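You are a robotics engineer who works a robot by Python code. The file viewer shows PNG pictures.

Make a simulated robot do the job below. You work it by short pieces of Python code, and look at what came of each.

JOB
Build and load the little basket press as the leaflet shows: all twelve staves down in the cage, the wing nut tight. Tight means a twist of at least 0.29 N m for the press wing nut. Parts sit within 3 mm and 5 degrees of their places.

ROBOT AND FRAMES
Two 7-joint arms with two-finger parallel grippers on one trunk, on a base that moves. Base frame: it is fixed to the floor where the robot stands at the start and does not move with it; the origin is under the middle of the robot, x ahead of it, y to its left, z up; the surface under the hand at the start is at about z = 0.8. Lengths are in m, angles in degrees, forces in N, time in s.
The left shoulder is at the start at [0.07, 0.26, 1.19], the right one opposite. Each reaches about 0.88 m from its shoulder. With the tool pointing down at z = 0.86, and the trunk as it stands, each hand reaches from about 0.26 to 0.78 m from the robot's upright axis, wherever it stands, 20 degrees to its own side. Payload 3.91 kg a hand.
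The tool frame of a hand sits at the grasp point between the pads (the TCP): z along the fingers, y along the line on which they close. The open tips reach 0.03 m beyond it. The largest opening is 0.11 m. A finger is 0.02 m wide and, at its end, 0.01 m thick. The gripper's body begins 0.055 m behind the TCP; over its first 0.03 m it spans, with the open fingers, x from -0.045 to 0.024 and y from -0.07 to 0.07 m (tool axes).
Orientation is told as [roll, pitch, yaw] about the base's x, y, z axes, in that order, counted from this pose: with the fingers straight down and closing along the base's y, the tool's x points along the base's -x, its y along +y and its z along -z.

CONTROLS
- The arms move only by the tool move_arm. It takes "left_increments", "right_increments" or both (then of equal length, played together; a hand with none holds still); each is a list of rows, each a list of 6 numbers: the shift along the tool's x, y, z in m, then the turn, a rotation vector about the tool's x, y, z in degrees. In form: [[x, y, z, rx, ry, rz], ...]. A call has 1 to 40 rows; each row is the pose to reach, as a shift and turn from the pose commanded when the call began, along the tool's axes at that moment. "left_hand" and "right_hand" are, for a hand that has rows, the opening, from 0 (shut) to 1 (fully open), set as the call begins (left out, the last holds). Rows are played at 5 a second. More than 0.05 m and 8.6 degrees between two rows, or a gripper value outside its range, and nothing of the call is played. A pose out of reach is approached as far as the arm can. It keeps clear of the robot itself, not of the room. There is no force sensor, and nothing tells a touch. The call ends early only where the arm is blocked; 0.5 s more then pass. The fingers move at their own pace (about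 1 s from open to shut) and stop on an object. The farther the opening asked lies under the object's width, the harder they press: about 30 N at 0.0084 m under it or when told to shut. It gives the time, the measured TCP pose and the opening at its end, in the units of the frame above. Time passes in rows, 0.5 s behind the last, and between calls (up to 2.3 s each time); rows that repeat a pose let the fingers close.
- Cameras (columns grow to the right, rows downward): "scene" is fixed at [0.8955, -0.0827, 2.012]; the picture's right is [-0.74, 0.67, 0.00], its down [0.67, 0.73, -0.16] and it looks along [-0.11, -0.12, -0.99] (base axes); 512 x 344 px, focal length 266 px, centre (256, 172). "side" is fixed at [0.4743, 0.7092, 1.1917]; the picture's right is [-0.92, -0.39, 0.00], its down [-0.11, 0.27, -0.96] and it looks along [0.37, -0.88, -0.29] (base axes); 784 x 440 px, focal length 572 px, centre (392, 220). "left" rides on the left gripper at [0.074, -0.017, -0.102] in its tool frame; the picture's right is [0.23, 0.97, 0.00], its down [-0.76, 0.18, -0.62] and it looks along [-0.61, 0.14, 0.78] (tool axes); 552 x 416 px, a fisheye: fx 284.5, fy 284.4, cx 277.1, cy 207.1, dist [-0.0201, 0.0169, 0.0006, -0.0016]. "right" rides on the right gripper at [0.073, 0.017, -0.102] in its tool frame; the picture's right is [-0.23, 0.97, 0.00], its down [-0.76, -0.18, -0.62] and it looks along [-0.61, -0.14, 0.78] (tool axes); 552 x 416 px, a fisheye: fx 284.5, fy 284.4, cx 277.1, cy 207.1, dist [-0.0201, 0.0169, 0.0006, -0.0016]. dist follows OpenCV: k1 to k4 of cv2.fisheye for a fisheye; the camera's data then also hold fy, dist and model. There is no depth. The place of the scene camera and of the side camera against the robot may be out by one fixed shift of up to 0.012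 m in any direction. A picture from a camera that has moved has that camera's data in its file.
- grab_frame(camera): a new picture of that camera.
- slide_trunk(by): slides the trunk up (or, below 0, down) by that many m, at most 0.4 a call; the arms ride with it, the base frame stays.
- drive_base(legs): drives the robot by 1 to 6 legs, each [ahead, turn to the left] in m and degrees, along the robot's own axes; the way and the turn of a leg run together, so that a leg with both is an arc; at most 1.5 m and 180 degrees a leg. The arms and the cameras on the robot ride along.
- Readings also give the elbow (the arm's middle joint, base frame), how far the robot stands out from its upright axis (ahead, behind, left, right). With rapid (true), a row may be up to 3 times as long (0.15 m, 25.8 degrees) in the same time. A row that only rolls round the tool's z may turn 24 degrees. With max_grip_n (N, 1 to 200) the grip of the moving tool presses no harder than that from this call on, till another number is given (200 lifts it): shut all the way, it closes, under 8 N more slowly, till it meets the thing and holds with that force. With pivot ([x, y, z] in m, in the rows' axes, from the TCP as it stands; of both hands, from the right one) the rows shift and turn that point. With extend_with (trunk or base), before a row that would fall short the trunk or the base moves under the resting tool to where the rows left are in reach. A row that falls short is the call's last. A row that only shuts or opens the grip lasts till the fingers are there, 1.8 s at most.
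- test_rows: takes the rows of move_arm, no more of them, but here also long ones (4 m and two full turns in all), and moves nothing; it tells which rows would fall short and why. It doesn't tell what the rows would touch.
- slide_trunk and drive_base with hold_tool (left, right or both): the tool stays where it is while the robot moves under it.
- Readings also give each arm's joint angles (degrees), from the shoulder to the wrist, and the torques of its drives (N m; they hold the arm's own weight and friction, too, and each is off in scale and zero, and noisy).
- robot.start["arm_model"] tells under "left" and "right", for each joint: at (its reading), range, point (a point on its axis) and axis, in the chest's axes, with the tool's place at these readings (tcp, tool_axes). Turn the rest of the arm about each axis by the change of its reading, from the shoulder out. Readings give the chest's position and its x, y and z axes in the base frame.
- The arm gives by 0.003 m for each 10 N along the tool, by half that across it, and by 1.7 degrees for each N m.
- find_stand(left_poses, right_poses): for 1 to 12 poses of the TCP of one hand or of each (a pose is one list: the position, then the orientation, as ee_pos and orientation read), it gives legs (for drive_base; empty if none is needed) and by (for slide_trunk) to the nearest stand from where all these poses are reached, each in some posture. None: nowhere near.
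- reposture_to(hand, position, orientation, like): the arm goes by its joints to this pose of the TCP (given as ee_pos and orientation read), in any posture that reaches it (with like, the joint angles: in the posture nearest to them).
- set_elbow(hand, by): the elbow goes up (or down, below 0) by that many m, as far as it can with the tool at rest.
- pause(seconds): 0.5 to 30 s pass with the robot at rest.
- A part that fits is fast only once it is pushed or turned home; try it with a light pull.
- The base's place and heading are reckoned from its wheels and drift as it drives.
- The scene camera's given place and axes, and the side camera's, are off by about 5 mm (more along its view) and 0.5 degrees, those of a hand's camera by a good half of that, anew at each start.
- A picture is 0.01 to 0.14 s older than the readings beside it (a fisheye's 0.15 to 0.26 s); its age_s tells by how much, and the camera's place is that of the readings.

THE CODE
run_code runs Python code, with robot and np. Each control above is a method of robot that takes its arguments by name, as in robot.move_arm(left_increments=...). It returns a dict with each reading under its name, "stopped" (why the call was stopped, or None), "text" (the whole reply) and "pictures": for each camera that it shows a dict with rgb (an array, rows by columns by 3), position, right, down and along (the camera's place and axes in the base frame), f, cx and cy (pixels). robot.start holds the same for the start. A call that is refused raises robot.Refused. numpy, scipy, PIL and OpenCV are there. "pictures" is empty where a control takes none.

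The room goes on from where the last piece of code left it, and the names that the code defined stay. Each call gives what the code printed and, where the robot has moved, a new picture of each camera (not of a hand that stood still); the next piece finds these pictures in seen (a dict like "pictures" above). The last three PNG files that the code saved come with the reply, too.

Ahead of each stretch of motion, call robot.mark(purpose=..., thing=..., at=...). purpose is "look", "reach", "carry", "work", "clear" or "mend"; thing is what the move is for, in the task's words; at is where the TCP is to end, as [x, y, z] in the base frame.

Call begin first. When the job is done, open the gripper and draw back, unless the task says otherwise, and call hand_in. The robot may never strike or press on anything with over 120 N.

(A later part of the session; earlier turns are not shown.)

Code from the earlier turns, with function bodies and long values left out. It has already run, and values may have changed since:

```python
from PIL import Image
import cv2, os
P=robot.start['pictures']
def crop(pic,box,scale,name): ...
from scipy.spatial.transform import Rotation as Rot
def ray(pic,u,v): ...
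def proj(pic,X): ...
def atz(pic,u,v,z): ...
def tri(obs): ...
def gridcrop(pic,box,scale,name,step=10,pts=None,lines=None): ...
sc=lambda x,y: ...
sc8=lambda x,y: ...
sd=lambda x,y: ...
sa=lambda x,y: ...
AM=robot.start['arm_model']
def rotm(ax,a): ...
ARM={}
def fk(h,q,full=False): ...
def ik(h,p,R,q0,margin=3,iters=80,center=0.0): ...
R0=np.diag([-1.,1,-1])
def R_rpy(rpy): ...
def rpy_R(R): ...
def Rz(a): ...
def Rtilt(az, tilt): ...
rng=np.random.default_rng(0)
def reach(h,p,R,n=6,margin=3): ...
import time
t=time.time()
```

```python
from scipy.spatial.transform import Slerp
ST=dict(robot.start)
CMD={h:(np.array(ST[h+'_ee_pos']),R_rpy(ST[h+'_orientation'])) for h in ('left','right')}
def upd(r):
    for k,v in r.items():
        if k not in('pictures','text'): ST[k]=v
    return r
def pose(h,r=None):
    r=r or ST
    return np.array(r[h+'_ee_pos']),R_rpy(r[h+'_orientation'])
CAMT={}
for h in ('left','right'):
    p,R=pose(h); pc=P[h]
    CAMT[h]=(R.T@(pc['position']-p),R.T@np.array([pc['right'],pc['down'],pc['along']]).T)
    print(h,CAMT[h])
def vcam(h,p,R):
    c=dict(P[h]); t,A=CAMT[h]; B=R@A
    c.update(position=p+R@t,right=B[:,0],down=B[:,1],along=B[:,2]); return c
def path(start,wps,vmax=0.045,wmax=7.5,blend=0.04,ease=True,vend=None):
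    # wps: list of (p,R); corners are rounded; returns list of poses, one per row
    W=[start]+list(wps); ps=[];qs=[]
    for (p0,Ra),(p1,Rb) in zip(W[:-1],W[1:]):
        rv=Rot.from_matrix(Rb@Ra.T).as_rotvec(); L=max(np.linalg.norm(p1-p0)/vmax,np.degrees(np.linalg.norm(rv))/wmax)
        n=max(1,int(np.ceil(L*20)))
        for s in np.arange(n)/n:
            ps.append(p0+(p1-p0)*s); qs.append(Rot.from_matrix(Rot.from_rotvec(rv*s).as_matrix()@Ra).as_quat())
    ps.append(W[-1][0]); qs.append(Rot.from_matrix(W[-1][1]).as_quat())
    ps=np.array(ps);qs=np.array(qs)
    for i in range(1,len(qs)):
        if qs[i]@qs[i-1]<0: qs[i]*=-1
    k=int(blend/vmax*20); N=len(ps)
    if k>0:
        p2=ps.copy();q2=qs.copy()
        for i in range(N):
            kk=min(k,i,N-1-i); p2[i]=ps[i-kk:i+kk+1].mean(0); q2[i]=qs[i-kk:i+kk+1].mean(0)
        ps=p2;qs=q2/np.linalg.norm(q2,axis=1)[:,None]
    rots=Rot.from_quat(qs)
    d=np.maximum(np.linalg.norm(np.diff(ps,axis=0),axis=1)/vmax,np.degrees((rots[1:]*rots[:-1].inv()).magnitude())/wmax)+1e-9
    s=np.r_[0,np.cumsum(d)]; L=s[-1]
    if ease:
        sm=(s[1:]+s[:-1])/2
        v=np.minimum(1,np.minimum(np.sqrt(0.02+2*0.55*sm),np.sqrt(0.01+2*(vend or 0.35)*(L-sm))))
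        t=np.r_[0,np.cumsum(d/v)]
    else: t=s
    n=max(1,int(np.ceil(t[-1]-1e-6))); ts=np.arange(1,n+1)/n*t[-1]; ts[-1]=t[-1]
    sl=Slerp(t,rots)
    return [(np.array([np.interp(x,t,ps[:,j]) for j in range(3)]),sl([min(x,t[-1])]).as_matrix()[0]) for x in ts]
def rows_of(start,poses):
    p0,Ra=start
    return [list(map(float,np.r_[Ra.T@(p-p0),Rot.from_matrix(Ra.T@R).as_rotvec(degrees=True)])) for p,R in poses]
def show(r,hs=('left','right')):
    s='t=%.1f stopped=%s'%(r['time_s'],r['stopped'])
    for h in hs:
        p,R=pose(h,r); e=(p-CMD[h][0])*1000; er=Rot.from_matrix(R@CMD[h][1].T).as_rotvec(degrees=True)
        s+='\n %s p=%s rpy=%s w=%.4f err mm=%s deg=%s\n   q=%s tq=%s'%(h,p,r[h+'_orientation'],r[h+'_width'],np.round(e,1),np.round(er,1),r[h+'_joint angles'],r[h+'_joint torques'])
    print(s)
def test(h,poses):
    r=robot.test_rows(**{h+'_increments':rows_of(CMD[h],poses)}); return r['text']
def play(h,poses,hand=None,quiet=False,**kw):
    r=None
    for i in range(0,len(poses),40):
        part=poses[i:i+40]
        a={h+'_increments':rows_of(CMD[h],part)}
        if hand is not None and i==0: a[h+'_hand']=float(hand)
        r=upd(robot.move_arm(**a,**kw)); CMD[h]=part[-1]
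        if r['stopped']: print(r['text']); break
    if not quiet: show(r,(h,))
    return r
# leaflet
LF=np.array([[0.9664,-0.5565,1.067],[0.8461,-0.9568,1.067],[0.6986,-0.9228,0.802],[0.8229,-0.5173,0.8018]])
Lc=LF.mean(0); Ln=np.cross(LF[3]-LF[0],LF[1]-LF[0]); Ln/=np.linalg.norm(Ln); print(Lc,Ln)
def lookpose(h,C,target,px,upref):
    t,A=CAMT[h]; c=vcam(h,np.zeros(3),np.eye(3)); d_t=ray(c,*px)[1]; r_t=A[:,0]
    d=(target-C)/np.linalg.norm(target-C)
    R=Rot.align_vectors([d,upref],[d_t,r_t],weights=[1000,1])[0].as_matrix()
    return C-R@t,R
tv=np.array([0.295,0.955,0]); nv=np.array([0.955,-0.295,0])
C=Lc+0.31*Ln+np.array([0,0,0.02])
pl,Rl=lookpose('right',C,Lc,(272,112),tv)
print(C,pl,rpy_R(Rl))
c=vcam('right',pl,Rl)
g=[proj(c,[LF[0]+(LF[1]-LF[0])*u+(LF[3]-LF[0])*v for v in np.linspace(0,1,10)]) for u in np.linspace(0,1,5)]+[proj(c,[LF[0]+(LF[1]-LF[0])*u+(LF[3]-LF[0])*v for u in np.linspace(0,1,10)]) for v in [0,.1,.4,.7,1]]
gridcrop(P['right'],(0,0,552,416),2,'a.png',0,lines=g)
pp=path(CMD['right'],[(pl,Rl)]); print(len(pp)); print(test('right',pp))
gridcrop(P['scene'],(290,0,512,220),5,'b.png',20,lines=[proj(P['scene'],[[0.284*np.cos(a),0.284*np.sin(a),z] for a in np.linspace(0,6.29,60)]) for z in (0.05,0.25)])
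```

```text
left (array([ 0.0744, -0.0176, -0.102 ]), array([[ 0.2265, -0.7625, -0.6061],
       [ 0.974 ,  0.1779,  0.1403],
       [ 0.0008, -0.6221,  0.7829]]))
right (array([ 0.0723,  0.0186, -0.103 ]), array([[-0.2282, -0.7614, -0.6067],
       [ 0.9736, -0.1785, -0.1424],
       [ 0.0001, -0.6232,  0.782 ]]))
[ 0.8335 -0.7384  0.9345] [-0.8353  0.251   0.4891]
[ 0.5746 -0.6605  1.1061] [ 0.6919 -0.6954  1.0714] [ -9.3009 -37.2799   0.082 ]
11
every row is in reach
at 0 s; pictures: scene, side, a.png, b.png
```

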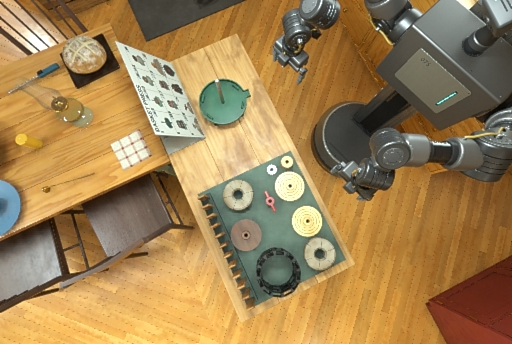

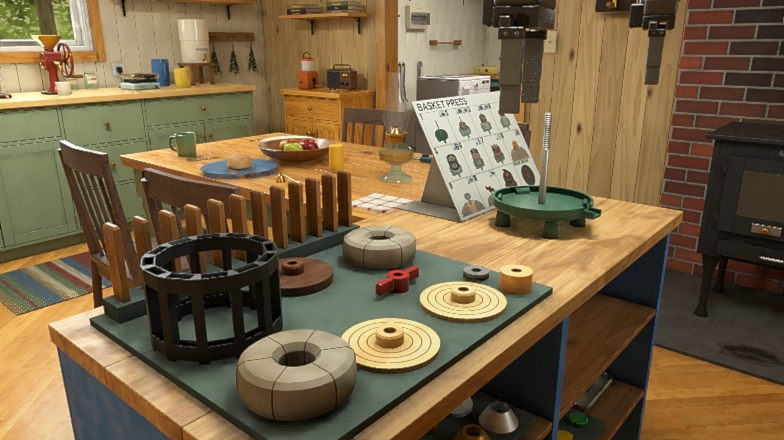

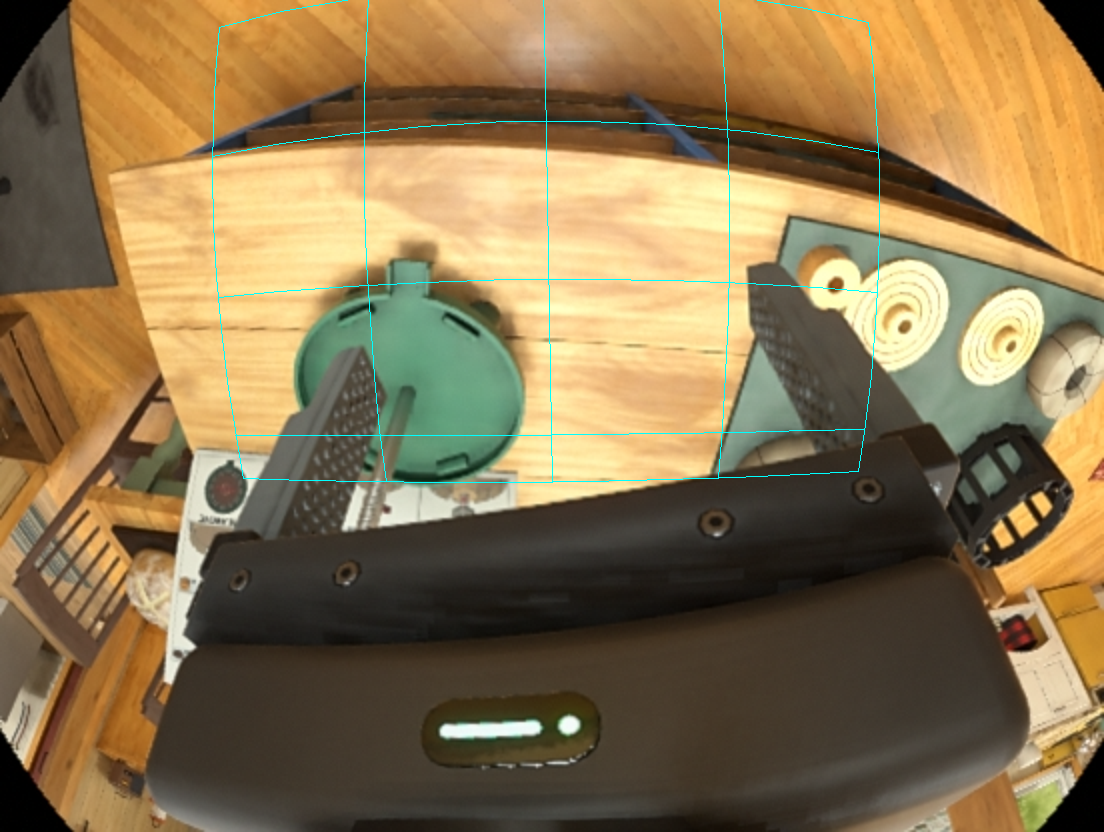

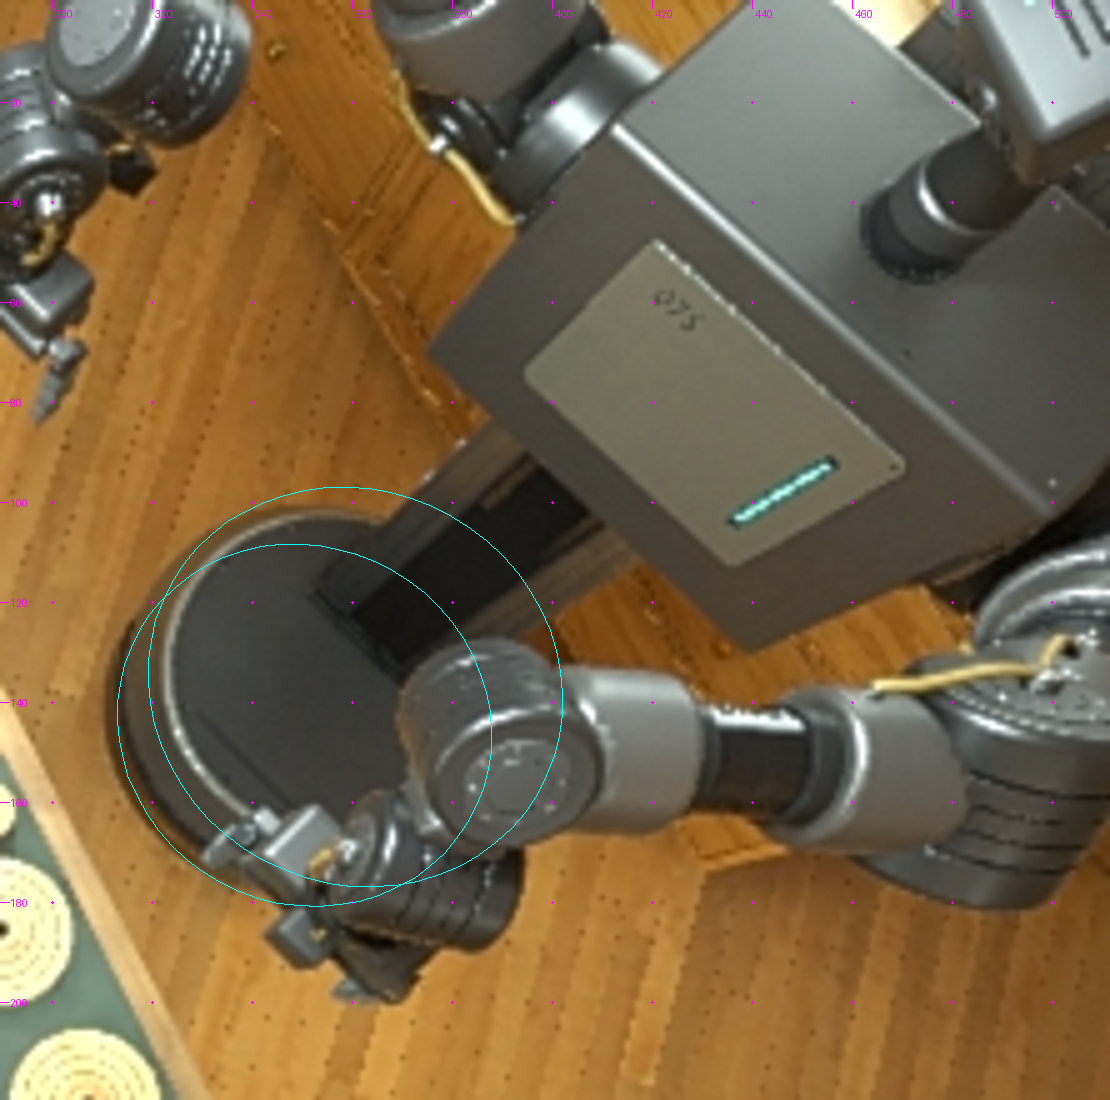

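```python
def LP(u,v): return LF[0]+(LF[1]-LF[0])*u+(LF[3]-LF[0])*v
def rectify(pic,s=3.2):
    W,H=int(420*s),int(305*s)
    u,v=np.meshgrid(np.linspace(-.02,1.02,W),np.linspace(-.02,1.02,H))
    X=LF[0]+u[...,None]*(LF[1]-LF[0])+v[...,None]*(LF[3]-LF[0])
    m=proj(pic,X).astype(np.float32)
    return cv2.remap(pic['rgb'].astype(np.uint8),m[...,0],m[...,1],cv2.INTER_LANCZOS4)
C1=np.array([0.60,-0.625,1.14])
p1,R1=lookpose('right',C1,LP(0.26,0.54),(276,118),tv)
print(p1,rpy_R(R1))
mid=((CMD['right'][0]+p1)/2+[0,0,0.03],Slerp([0,1],Rot.from_matrix([CMD['right'][1],R1]))(0.5).as_matrix())
pp=path(CMD['right'],[mid,(p1,R1)],blend=0.1)
print(min(p[2] for p,R in pp),test('right',pp))
robot.mark(purpose='look',thing='leaflet',at=list(p1))
r=play('right',pp)
def grab(c,n=1):
    ps=[robot.grab_frame(camera=c)['pictures'][c] for i in range(n)]
    q=dict(ps[-1]); q['rgb']=np.mean([p['rgb'] for p in ps],0).round().astype(np.uint8); return q
L1=grab('right',4)
Image.fromarray(rectify(L1)).save('a.png')
```

```text
[ 0.7147 -0.6379  1.0866] [  0.6497 -29.9059   2.282 ]
1.0865850398962287 every row is in reach
t=2.9 stopped=None
 right p=[ 0.7138 -0.6378  1.0859] rpy=[0.9, -29.9, 2.1] w=0.1098 err mm=[-0.9  0.1 -0.7] deg=[ 0.2  0.  -0.1]
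   q=[-66.9, 141.6, 22.9, 30.7, -28.3, 51.5, 115.4] tq=[24.83, 5.31, 2.48, -4.58, 0.78, -0.26, -0.03]
at 3 s; pictures: scene, right, side, a.png
```

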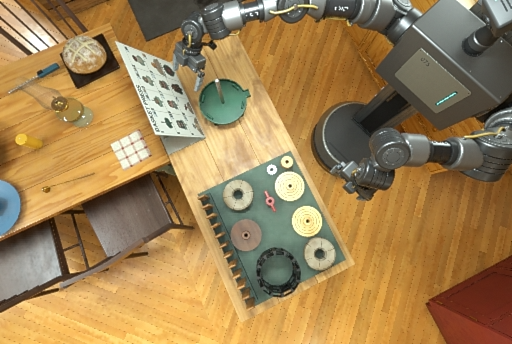

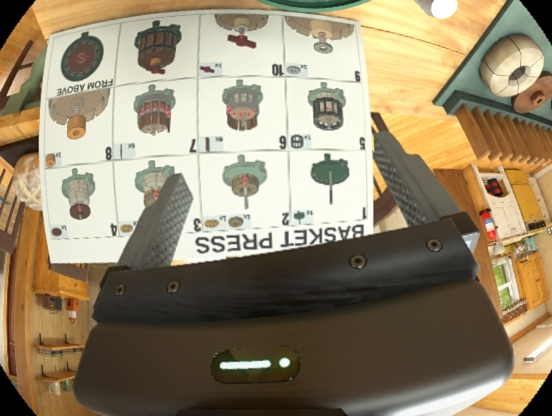

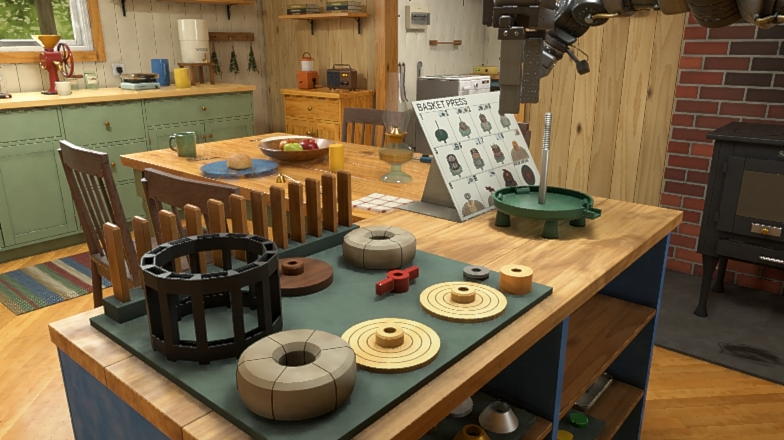

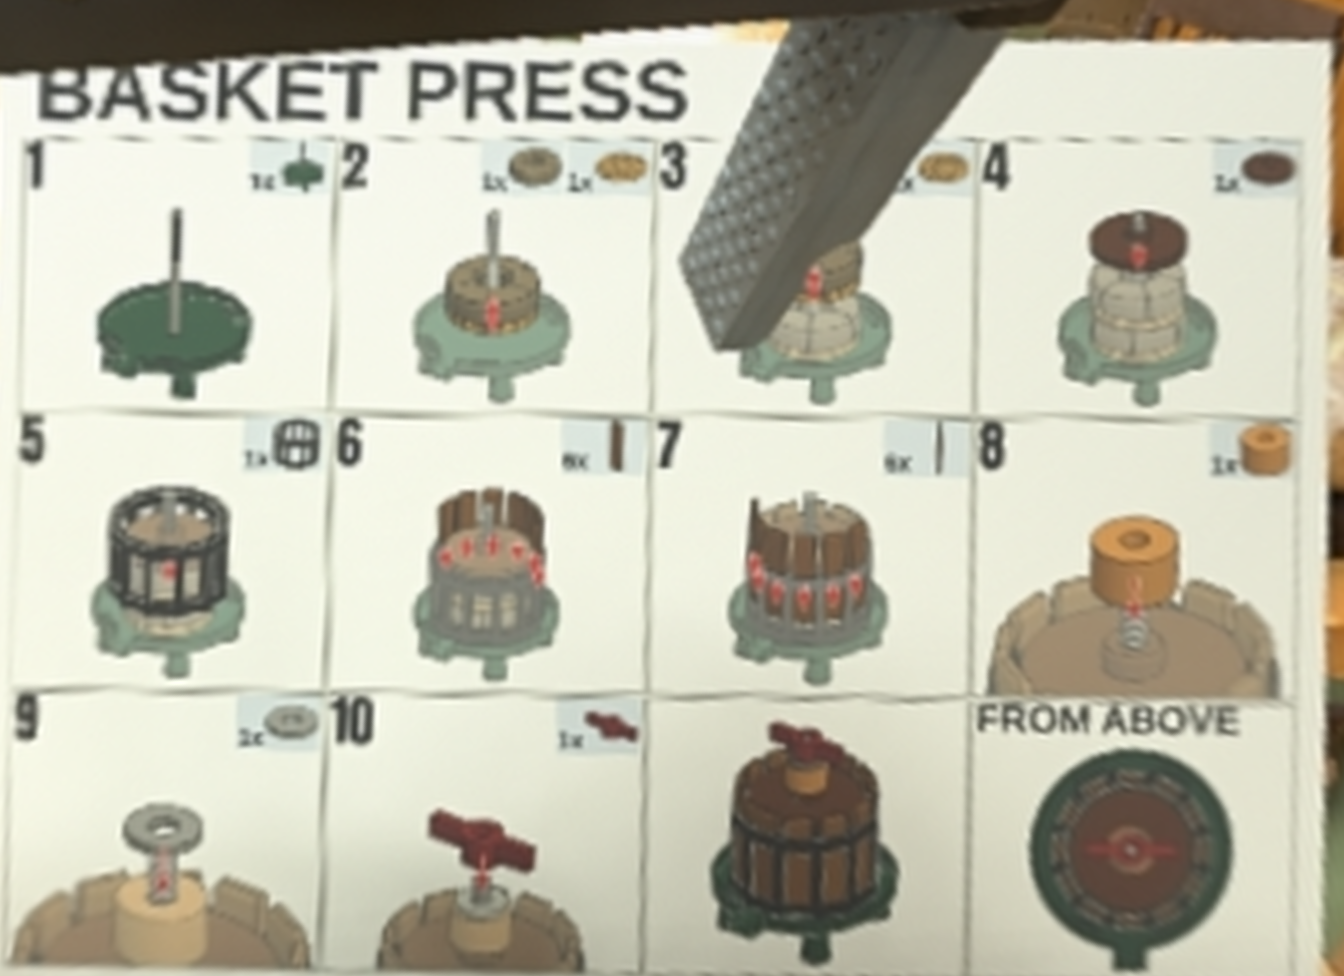

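```python
L1=grab('right',10)
def rectbox(pic,u0,u1,v0,v1,s):
    W,H=int(420*s*(u1-u0)),int(305*s*(v1-v0))
    u,v=np.meshgrid(np.linspace(u0,u1,W),np.linspace(v0,v1,H))
    X=LF[0]+u[...,None]*(LF[1]-LF[0])+v[...,None]*(LF[3]-LF[0])
    m=proj(pic,X).astype(np.float32)
    return cv2.remap(pic['rgb'].astype(np.uint8),m[...,0],m[...,1],cv2.INTER_LANCZOS4)
def gam(a,g=0.6): return (255*(a/255.)**g).astype(np.uint8)
Image.fromarray(gam(rectbox(L1,0.48,1.0,0.7,1.02,7),0.7)).save('a.png')
Image.fromarray(rectbox(L1,0.0,0.75,0.12,0.72,5)).save('b.png')
def topview(pic,c,z,half,s,ang=0):
    # ortho view at height z; up = +x (turned by ang), left = +y
    n=int(2*half*1000*s); g=np.linspace(half,-half,n); Y,X=np.meshgrid(g,g)
    ca,sa_=np.cos(np.radians(ang)),np.sin(np.radians(ang))
    W=np.stack([c[0]+ca*X-sa_*Y,c[1]+sa_*X+ca*Y,np.full_like(X,z)],-1)
    m=proj(pic,W).astype(np.float32)
    return cv2.remap(pic['rgb'].astype(np.uint8),m[...,0],m[...,1],cv2.INTER_CUBIC)
SC0=grab('scene',8); SD0=grab('side',8)
a=topview(P['right'],(0.654,-0.573),0.86,0.15,2.6,-17); b=topview(SC0,(0.654,-0.573),0.86,0.15,2.6,-17)
Image.fromarray(np.hstack([a,b])).save('c.png')
```

```text
at 3 s; pictures: a.png, b.png, c.png
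```

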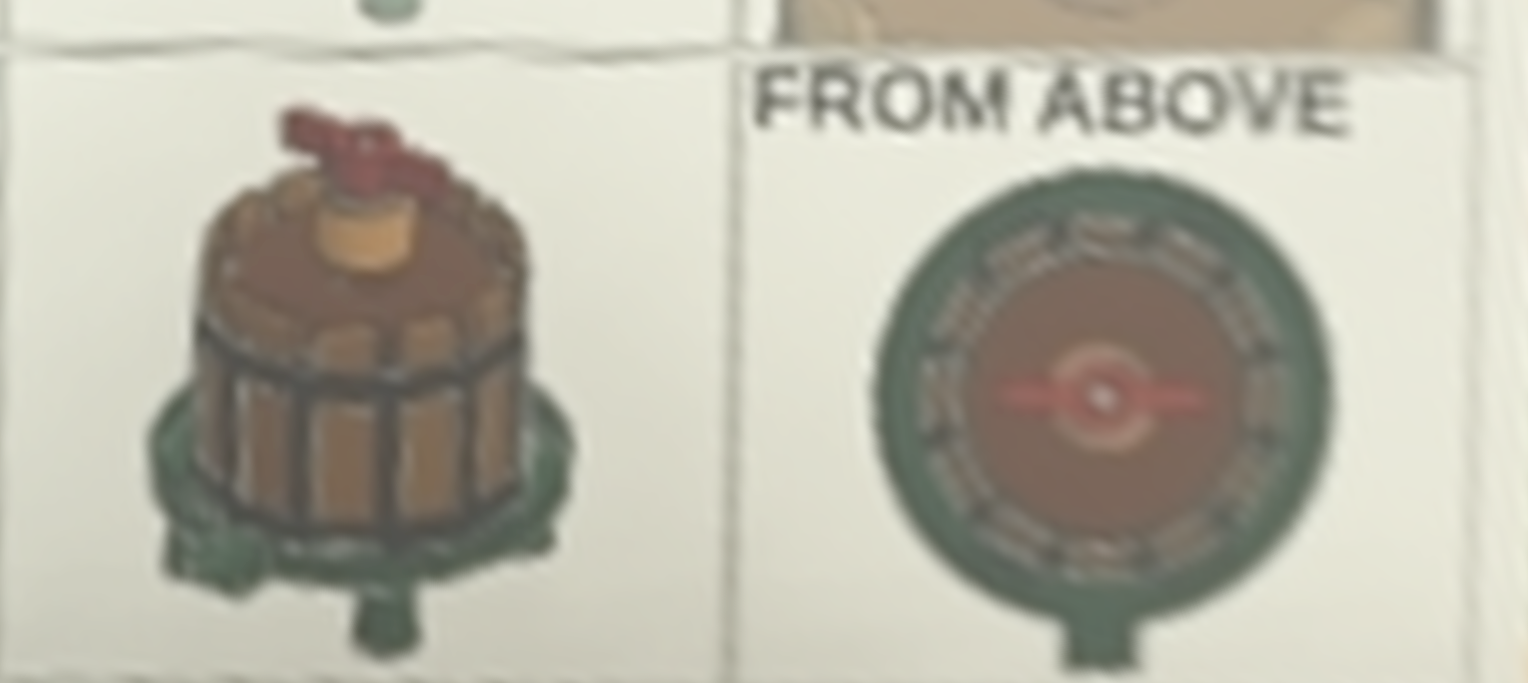

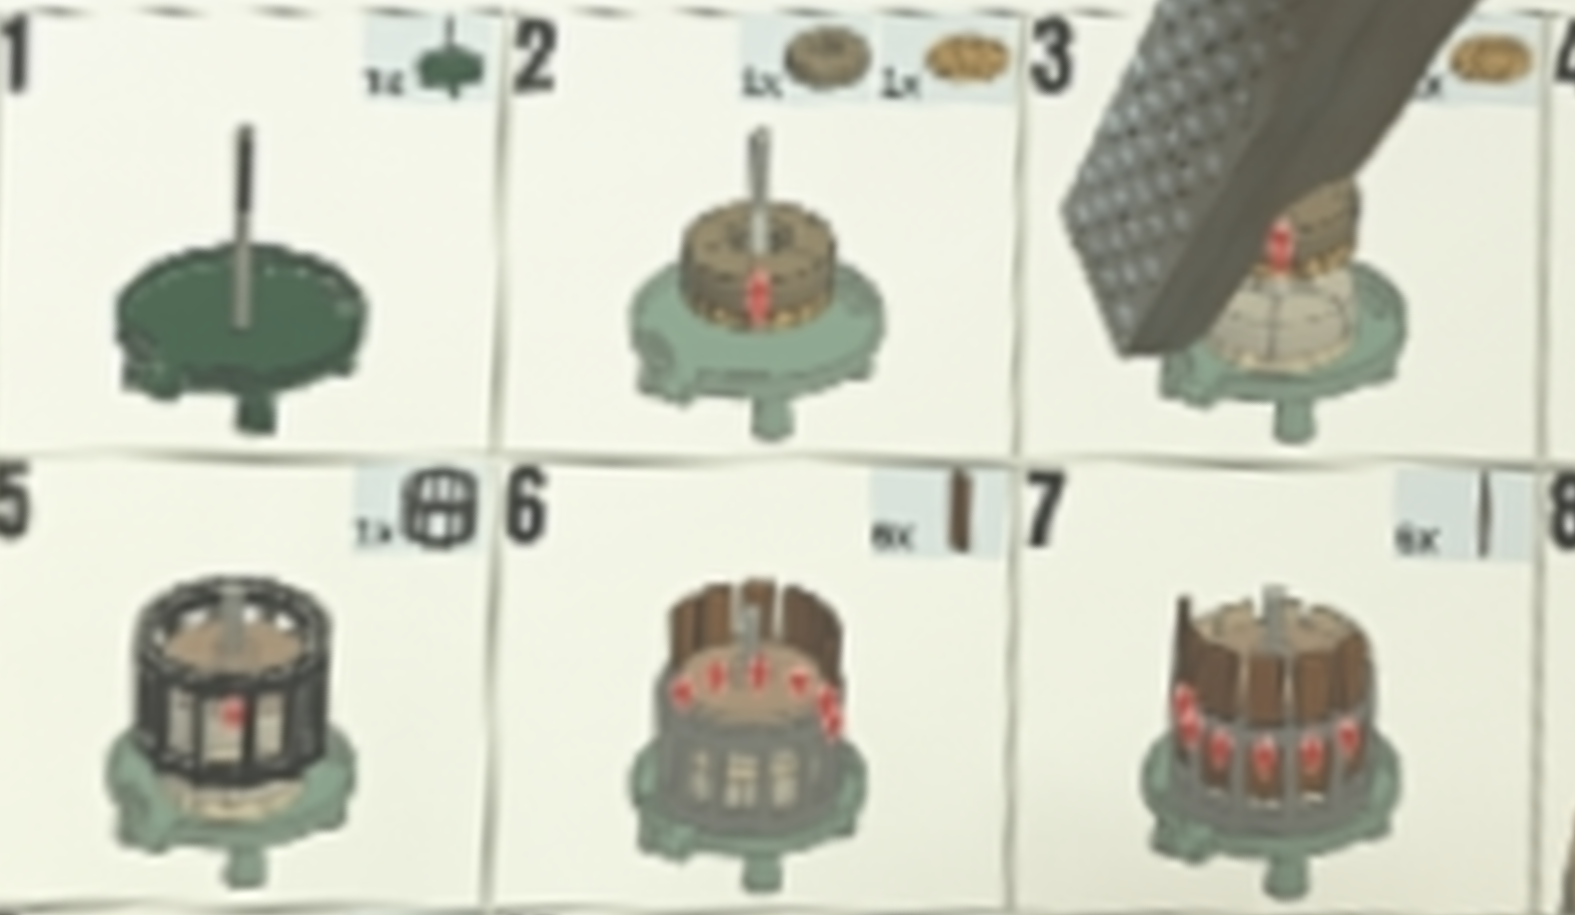

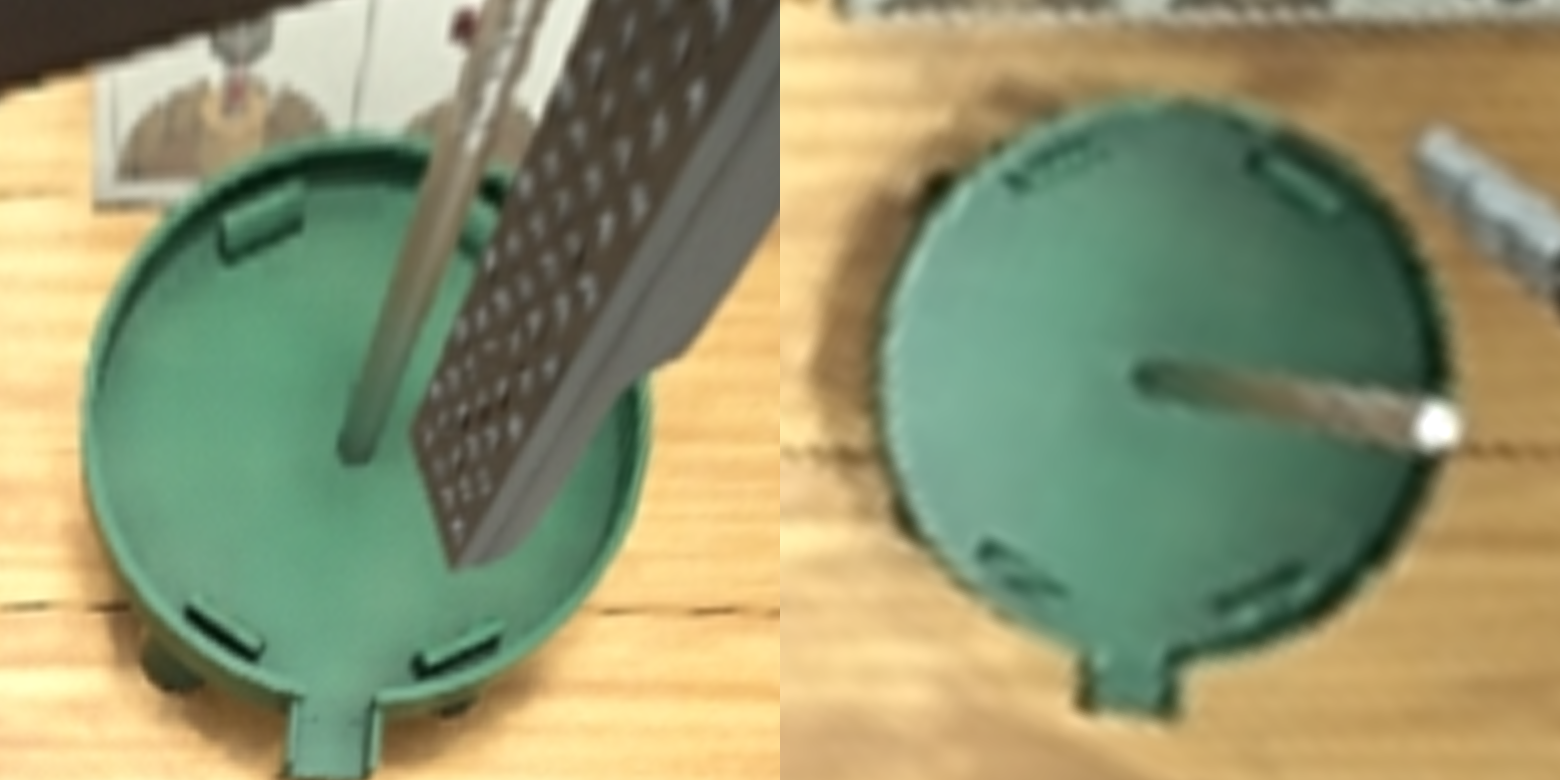

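```python
ct=vcam('right',np.zeros(3),np.eye(3))
def onplane(pic,u,v,n,dd):
    o,d=ray(pic,u,v); n=np.array(n,float); return o+d*(dd-o@n)/(d@n)
def planeview(pic,o,ex,ey,w,h,s,grid=0.01):
    W,H=int(w*1000*s),int(h*1000*s)
    u,v=np.meshgrid(np.arange(W)/s/1000,np.arange(H)/s/1000)
    X=np.array(o)+u[...,None]*np.array(ex)+v[...,None]*np.array(ey)
    m=proj(pic,X).astype(np.float32)
    a=cv2.remap(pic['rgb'].astype(np.uint8),m[...,0],m[...,1],cv2.INTER_CUBIC)
    if grid:
        for x in np.arange(0,w,grid):
            for y in np.arange(0,h,grid): cv2.circle(a,(int(round(x*1000*s)),int(round(y*1000*s))),1,(255,0,255),-1)
    return a
ct['rgb']=gam(P['right']['rgb'],0.7)
a=planeview(ct,(0.01,-0.1,0.04),(0,1,0),(0,0,-1),0.2,0.11,7)
cl=vcam('left',np.zeros(3),np.eye(3)); cl['rgb']=gam(P['left']['rgb'],0.7)
b=planeview(cl,(0.01,-0.1,0.04),(0,1,0),(0,0,-1),0.2,0.11,7)
Image.fromarray(np.vstack([a,b])).save('a.png')
gridcrop(gam(SD0['rgb'],0.7),(470,0,640,130),8,'b.png',20)
SD=SD0
def profile(pic,c,z0,z1,half,s):
    # view on the upright plane through c that faces the camera
    d=np.array([c[0],c[1],0])-np.r_[pic['position'][:2],0]; d/=np.linalg.norm(d); ex=np.array([d[1],-d[0],0])
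    return planeview(pic,np.array([c[0],c[1],z1])-ex*half,ex,(0,0,-1),2*half,z1-z0,s)
Image.fromarray(np.vstack([profile(SD,(0.8047,0.2109),0.77,0.89,0.08,8),profile(SD,(0.7437,0.0819),0.77,0.85,0.08,8)])).save('c.png')
```

```text
at 3 s; pictures: a.png, b.png, c.png
```

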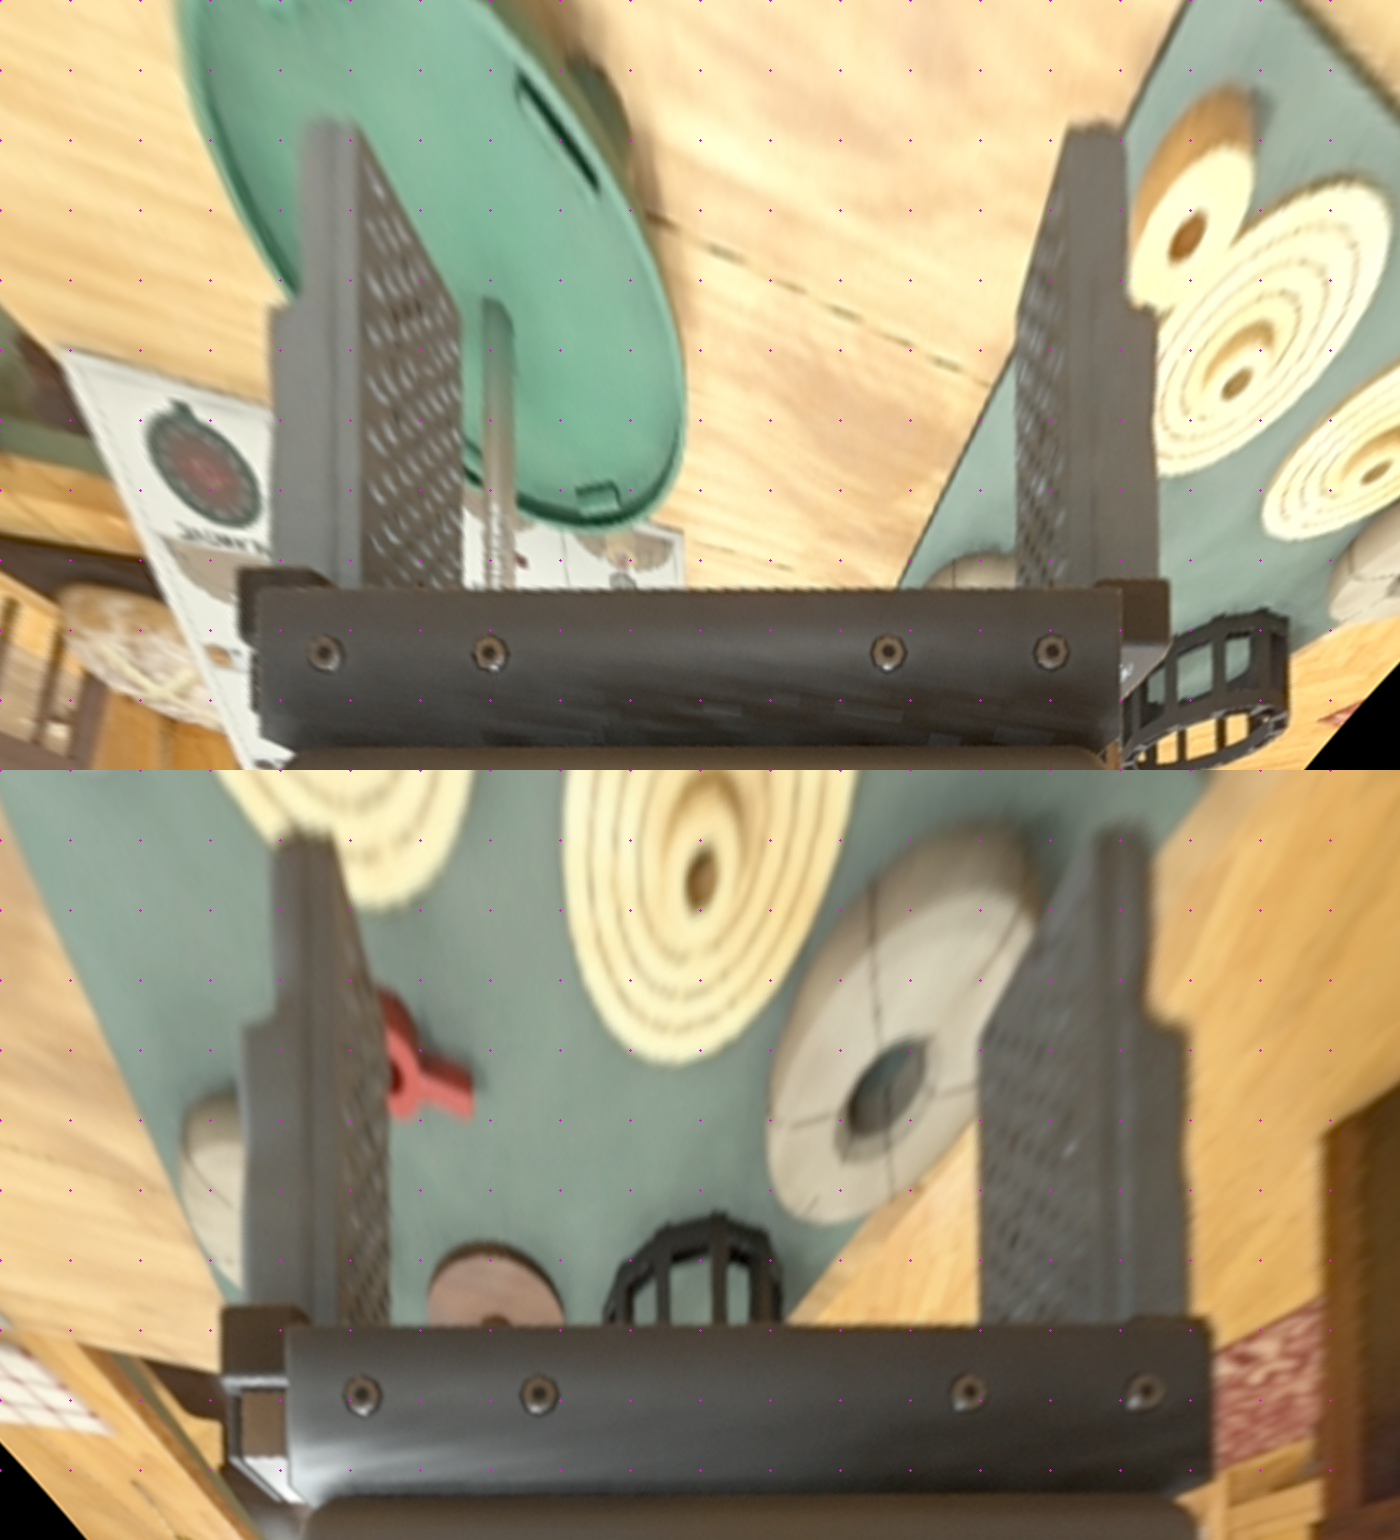

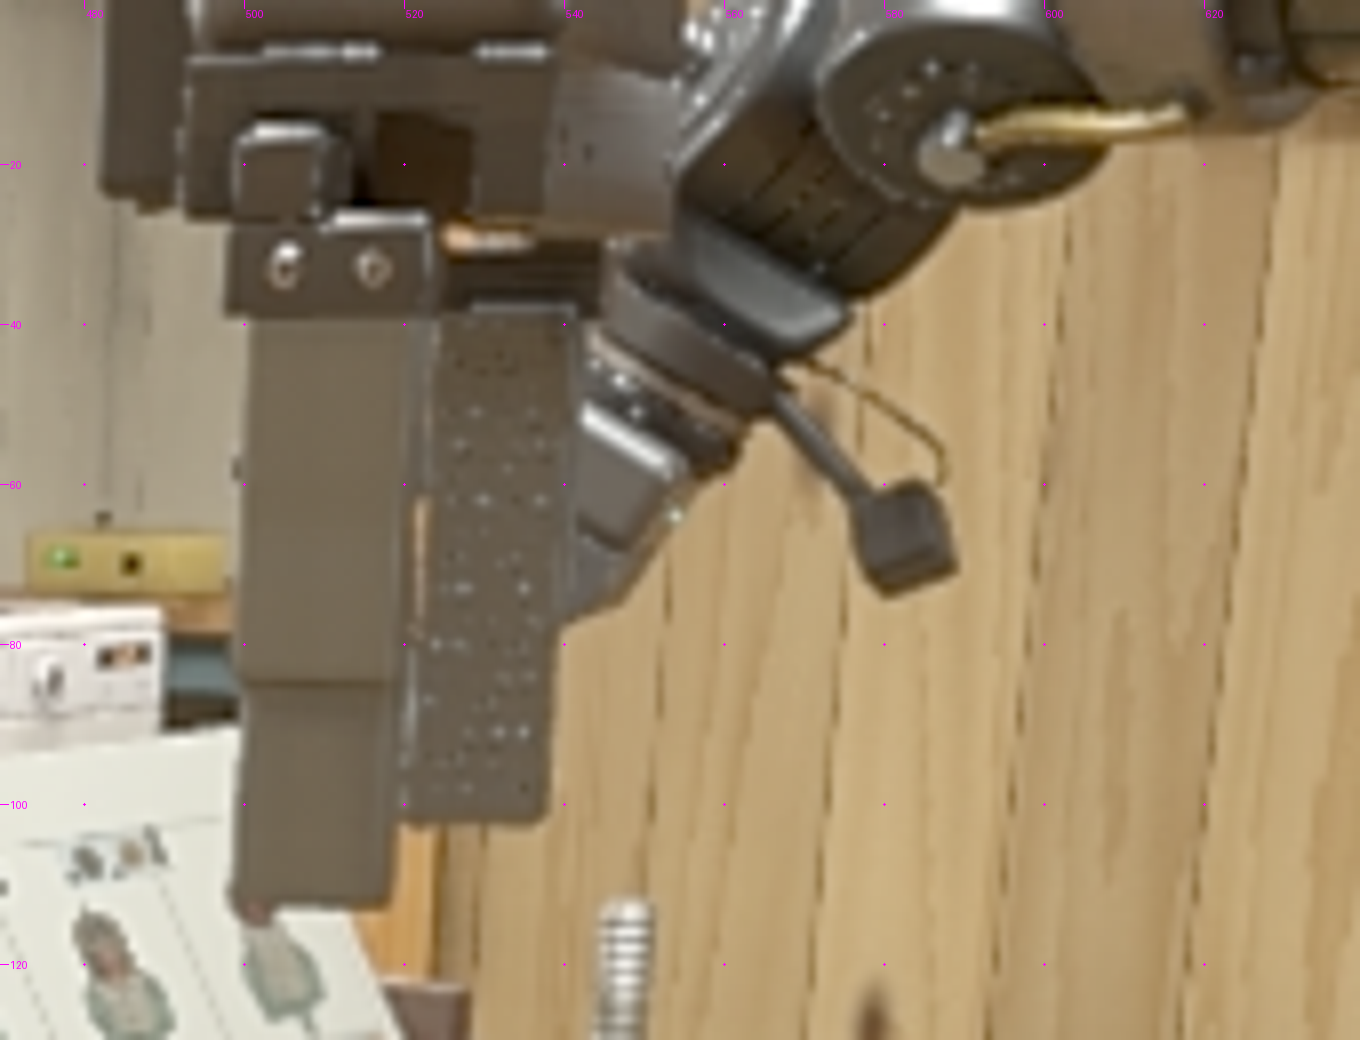

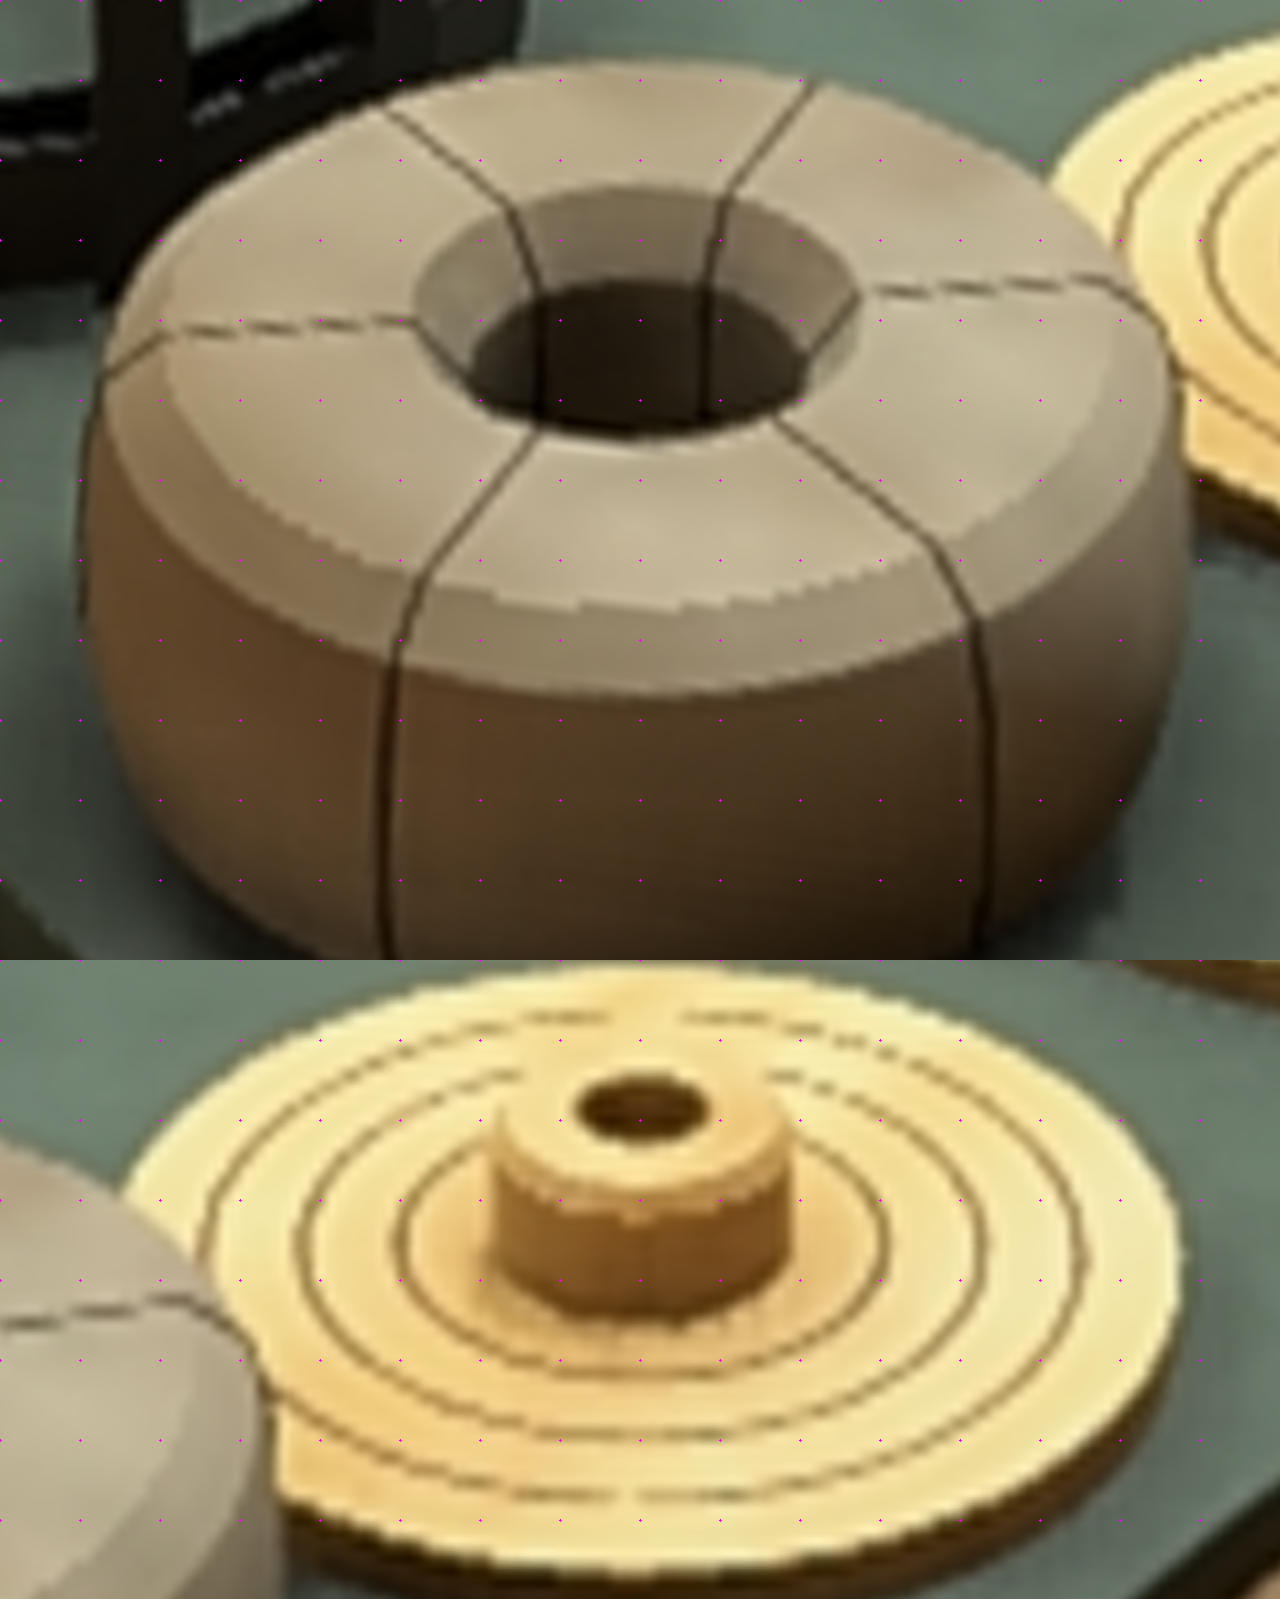

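```python
def bfk(h,Q):
    m=ARM[h]; N=len(Q); R=np.tile(np.eye(3),(N,1,1)); t=np.zeros((N,3)); pts=[];axs=[]
    for i in range(7):
        pts.append(R@m['pt'][i]+t); axs.append(R@m['ax'][i])
        a=np.radians(Q[:,i]-m['at'][i]); x,y,z=m['ax'][i]; K=np.array([[0,-z,y],[z,0,-x],[-y,x,0]])
        Ri=np.eye(3)+np.sin(a)[:,None,None]*K+(1-np.cos(a))[:,None,None]*(K@K)
        ti=m['pt'][i]-Ri@m['pt'][i]
        t=np.einsum('nij,nj->ni',R,ti)+t; R=R@Ri
    return R@m['tcp']+t,R@m['R'],np.stack(pts,1),np.stack(axs,1)
def bik(h,Pp,Rr,Q,margin=4,iters=45):
    m=ARM[h]; lo=m['rng'][:,0]+margin; hi=m['rng'][:,1]-margin; lo[3]=max(lo[3],15)
    Q=np.clip(Q,lo,hi)
    for it in range(iters):
        p,R,pts,axs=bfk(h,Q)
        e=np.c_[Pp-p,0.25*Rot.from_matrix(Rr@R.transpose(0,2,1)).as_rotvec()]
        J=np.concatenate([np.cross(axs,p[:,None]-pts),0.25*axs],2).transpose(0,2,1)
        act=np.ones(Q.shape)
        for k in range(2):
            Ja=J*act[:,None,:]
            dq=np.einsum('nji,nj->ni',Ja,np.linalg.solve(Ja@Ja.transpose(0,2,1)+3e-4*np.eye(6),e[...,None])[...,0])
            act=act*~(((dq<0)&(Q<=lo+1e-6))|((dq>0)&(Q>=hi-1e-6)))
        s=np.minimum(1,0.4/np.maximum(1e-9,np.abs(dq).max(1)))
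        Q=np.clip(Q+np.degrees(dq*s[:,None]),lo,hi)
    p,R,pts,axs=bfk(h,Q)
    e=np.c_[Pp-p,0.25*Rot.from_matrix(Rr@R.transpose(0,2,1)).as_rotvec()]
    return Q,np.linalg.norm(e,axis=1),pts
def reachmany(h,Ps,Rs,ns=10,margin=4):
    Ps=np.array(Ps);Rs=np.array(Rs);n=len(Ps); m=ARM[h]
    Q=m['rng'][:,0]+(m['rng'][:,1]-m['rng'][:,0])*rng.random((n*ns,7))
    Q,e,pts=bik(h,np.repeat(Ps,ns,0),np.repeat(Rs,ns,0),Q,margin)
    return Q.reshape(n,ns,7),e.reshape(n,ns),pts.reshape(n,ns,7,3)
t=time.time()
xs=np.arange(0.8,-0.21,-0.05); ys=np.arange(1.0,-0.51,-0.05)
for z in [-0.22,-0.08]:
    G=[[x,y,z] for x in xs for y in ys]
    Q,e,pts=reachmany('left',G,[Rtilt(0,0)]*len(G),12)
    ok=(e<1e-3)&(pts[:,:,3,2]>-0.2)
    print('z',z,'  y from 1.0 to -0.5')
    for x,row in zip(xs,ok.any(1).reshape(len(xs),-1)): print('%5.2f'%x,''.join('#' if o else '.' for o in row))
print(time.time()-t)
```

```text
z -0.22   y from 1.0 to -0.5
 0.80 ...............................
 0.75 .............#####.............
 0.70 ..........#########............
 0.65 ........########.####..........
 0.60 ......###########.###..........
 0.55 .....#.##########.#.##.........
 0.50 ....###################........
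 0.45 ....##################.........
 0.40 ...####################........
 0.35 ...##########....######........
 0.30 ..#########........#.##........
 0.25 ..#########.........##.........
 0.20 ..########.....................
 0.15 ..########.....................
 0.10 .########......................
 0.05 .########......................
-0.00 ..########.....................
-0.05 ..########.....................
-0.10 ..########.....................
-0.15 ..########.....................
-0.20 ...##..##......................
z -0.08   y from 1.0 to -0.5
 0.80 ...............................
 0.75 ..............##...............
 0.70 ...............................
 0.65 ........#..########............
 0.60 ..........#######.###..........
 0.55 ......###.######.####..........
 0.50 .....##################........
 0.45 ....###########.#.#####........
 0.40 ...####################........
 0.35 ...############.#######........
 0.30 ..##########......#####........
 0.25 ..#########.........###........
 0.20 ..########..........###........
 0.15 ..########...........##........
 0.10 ..########...........#.........
 0.05 ..########...........#.........
-0.00 ..########.....................
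-0.05 ..########.....................
-0.10 ..#########....................
-0.15 ..#######......................
-0.20 ...###.........................
10.332189321517944
at 3 s; pictures: none, as the robot has not moved
```

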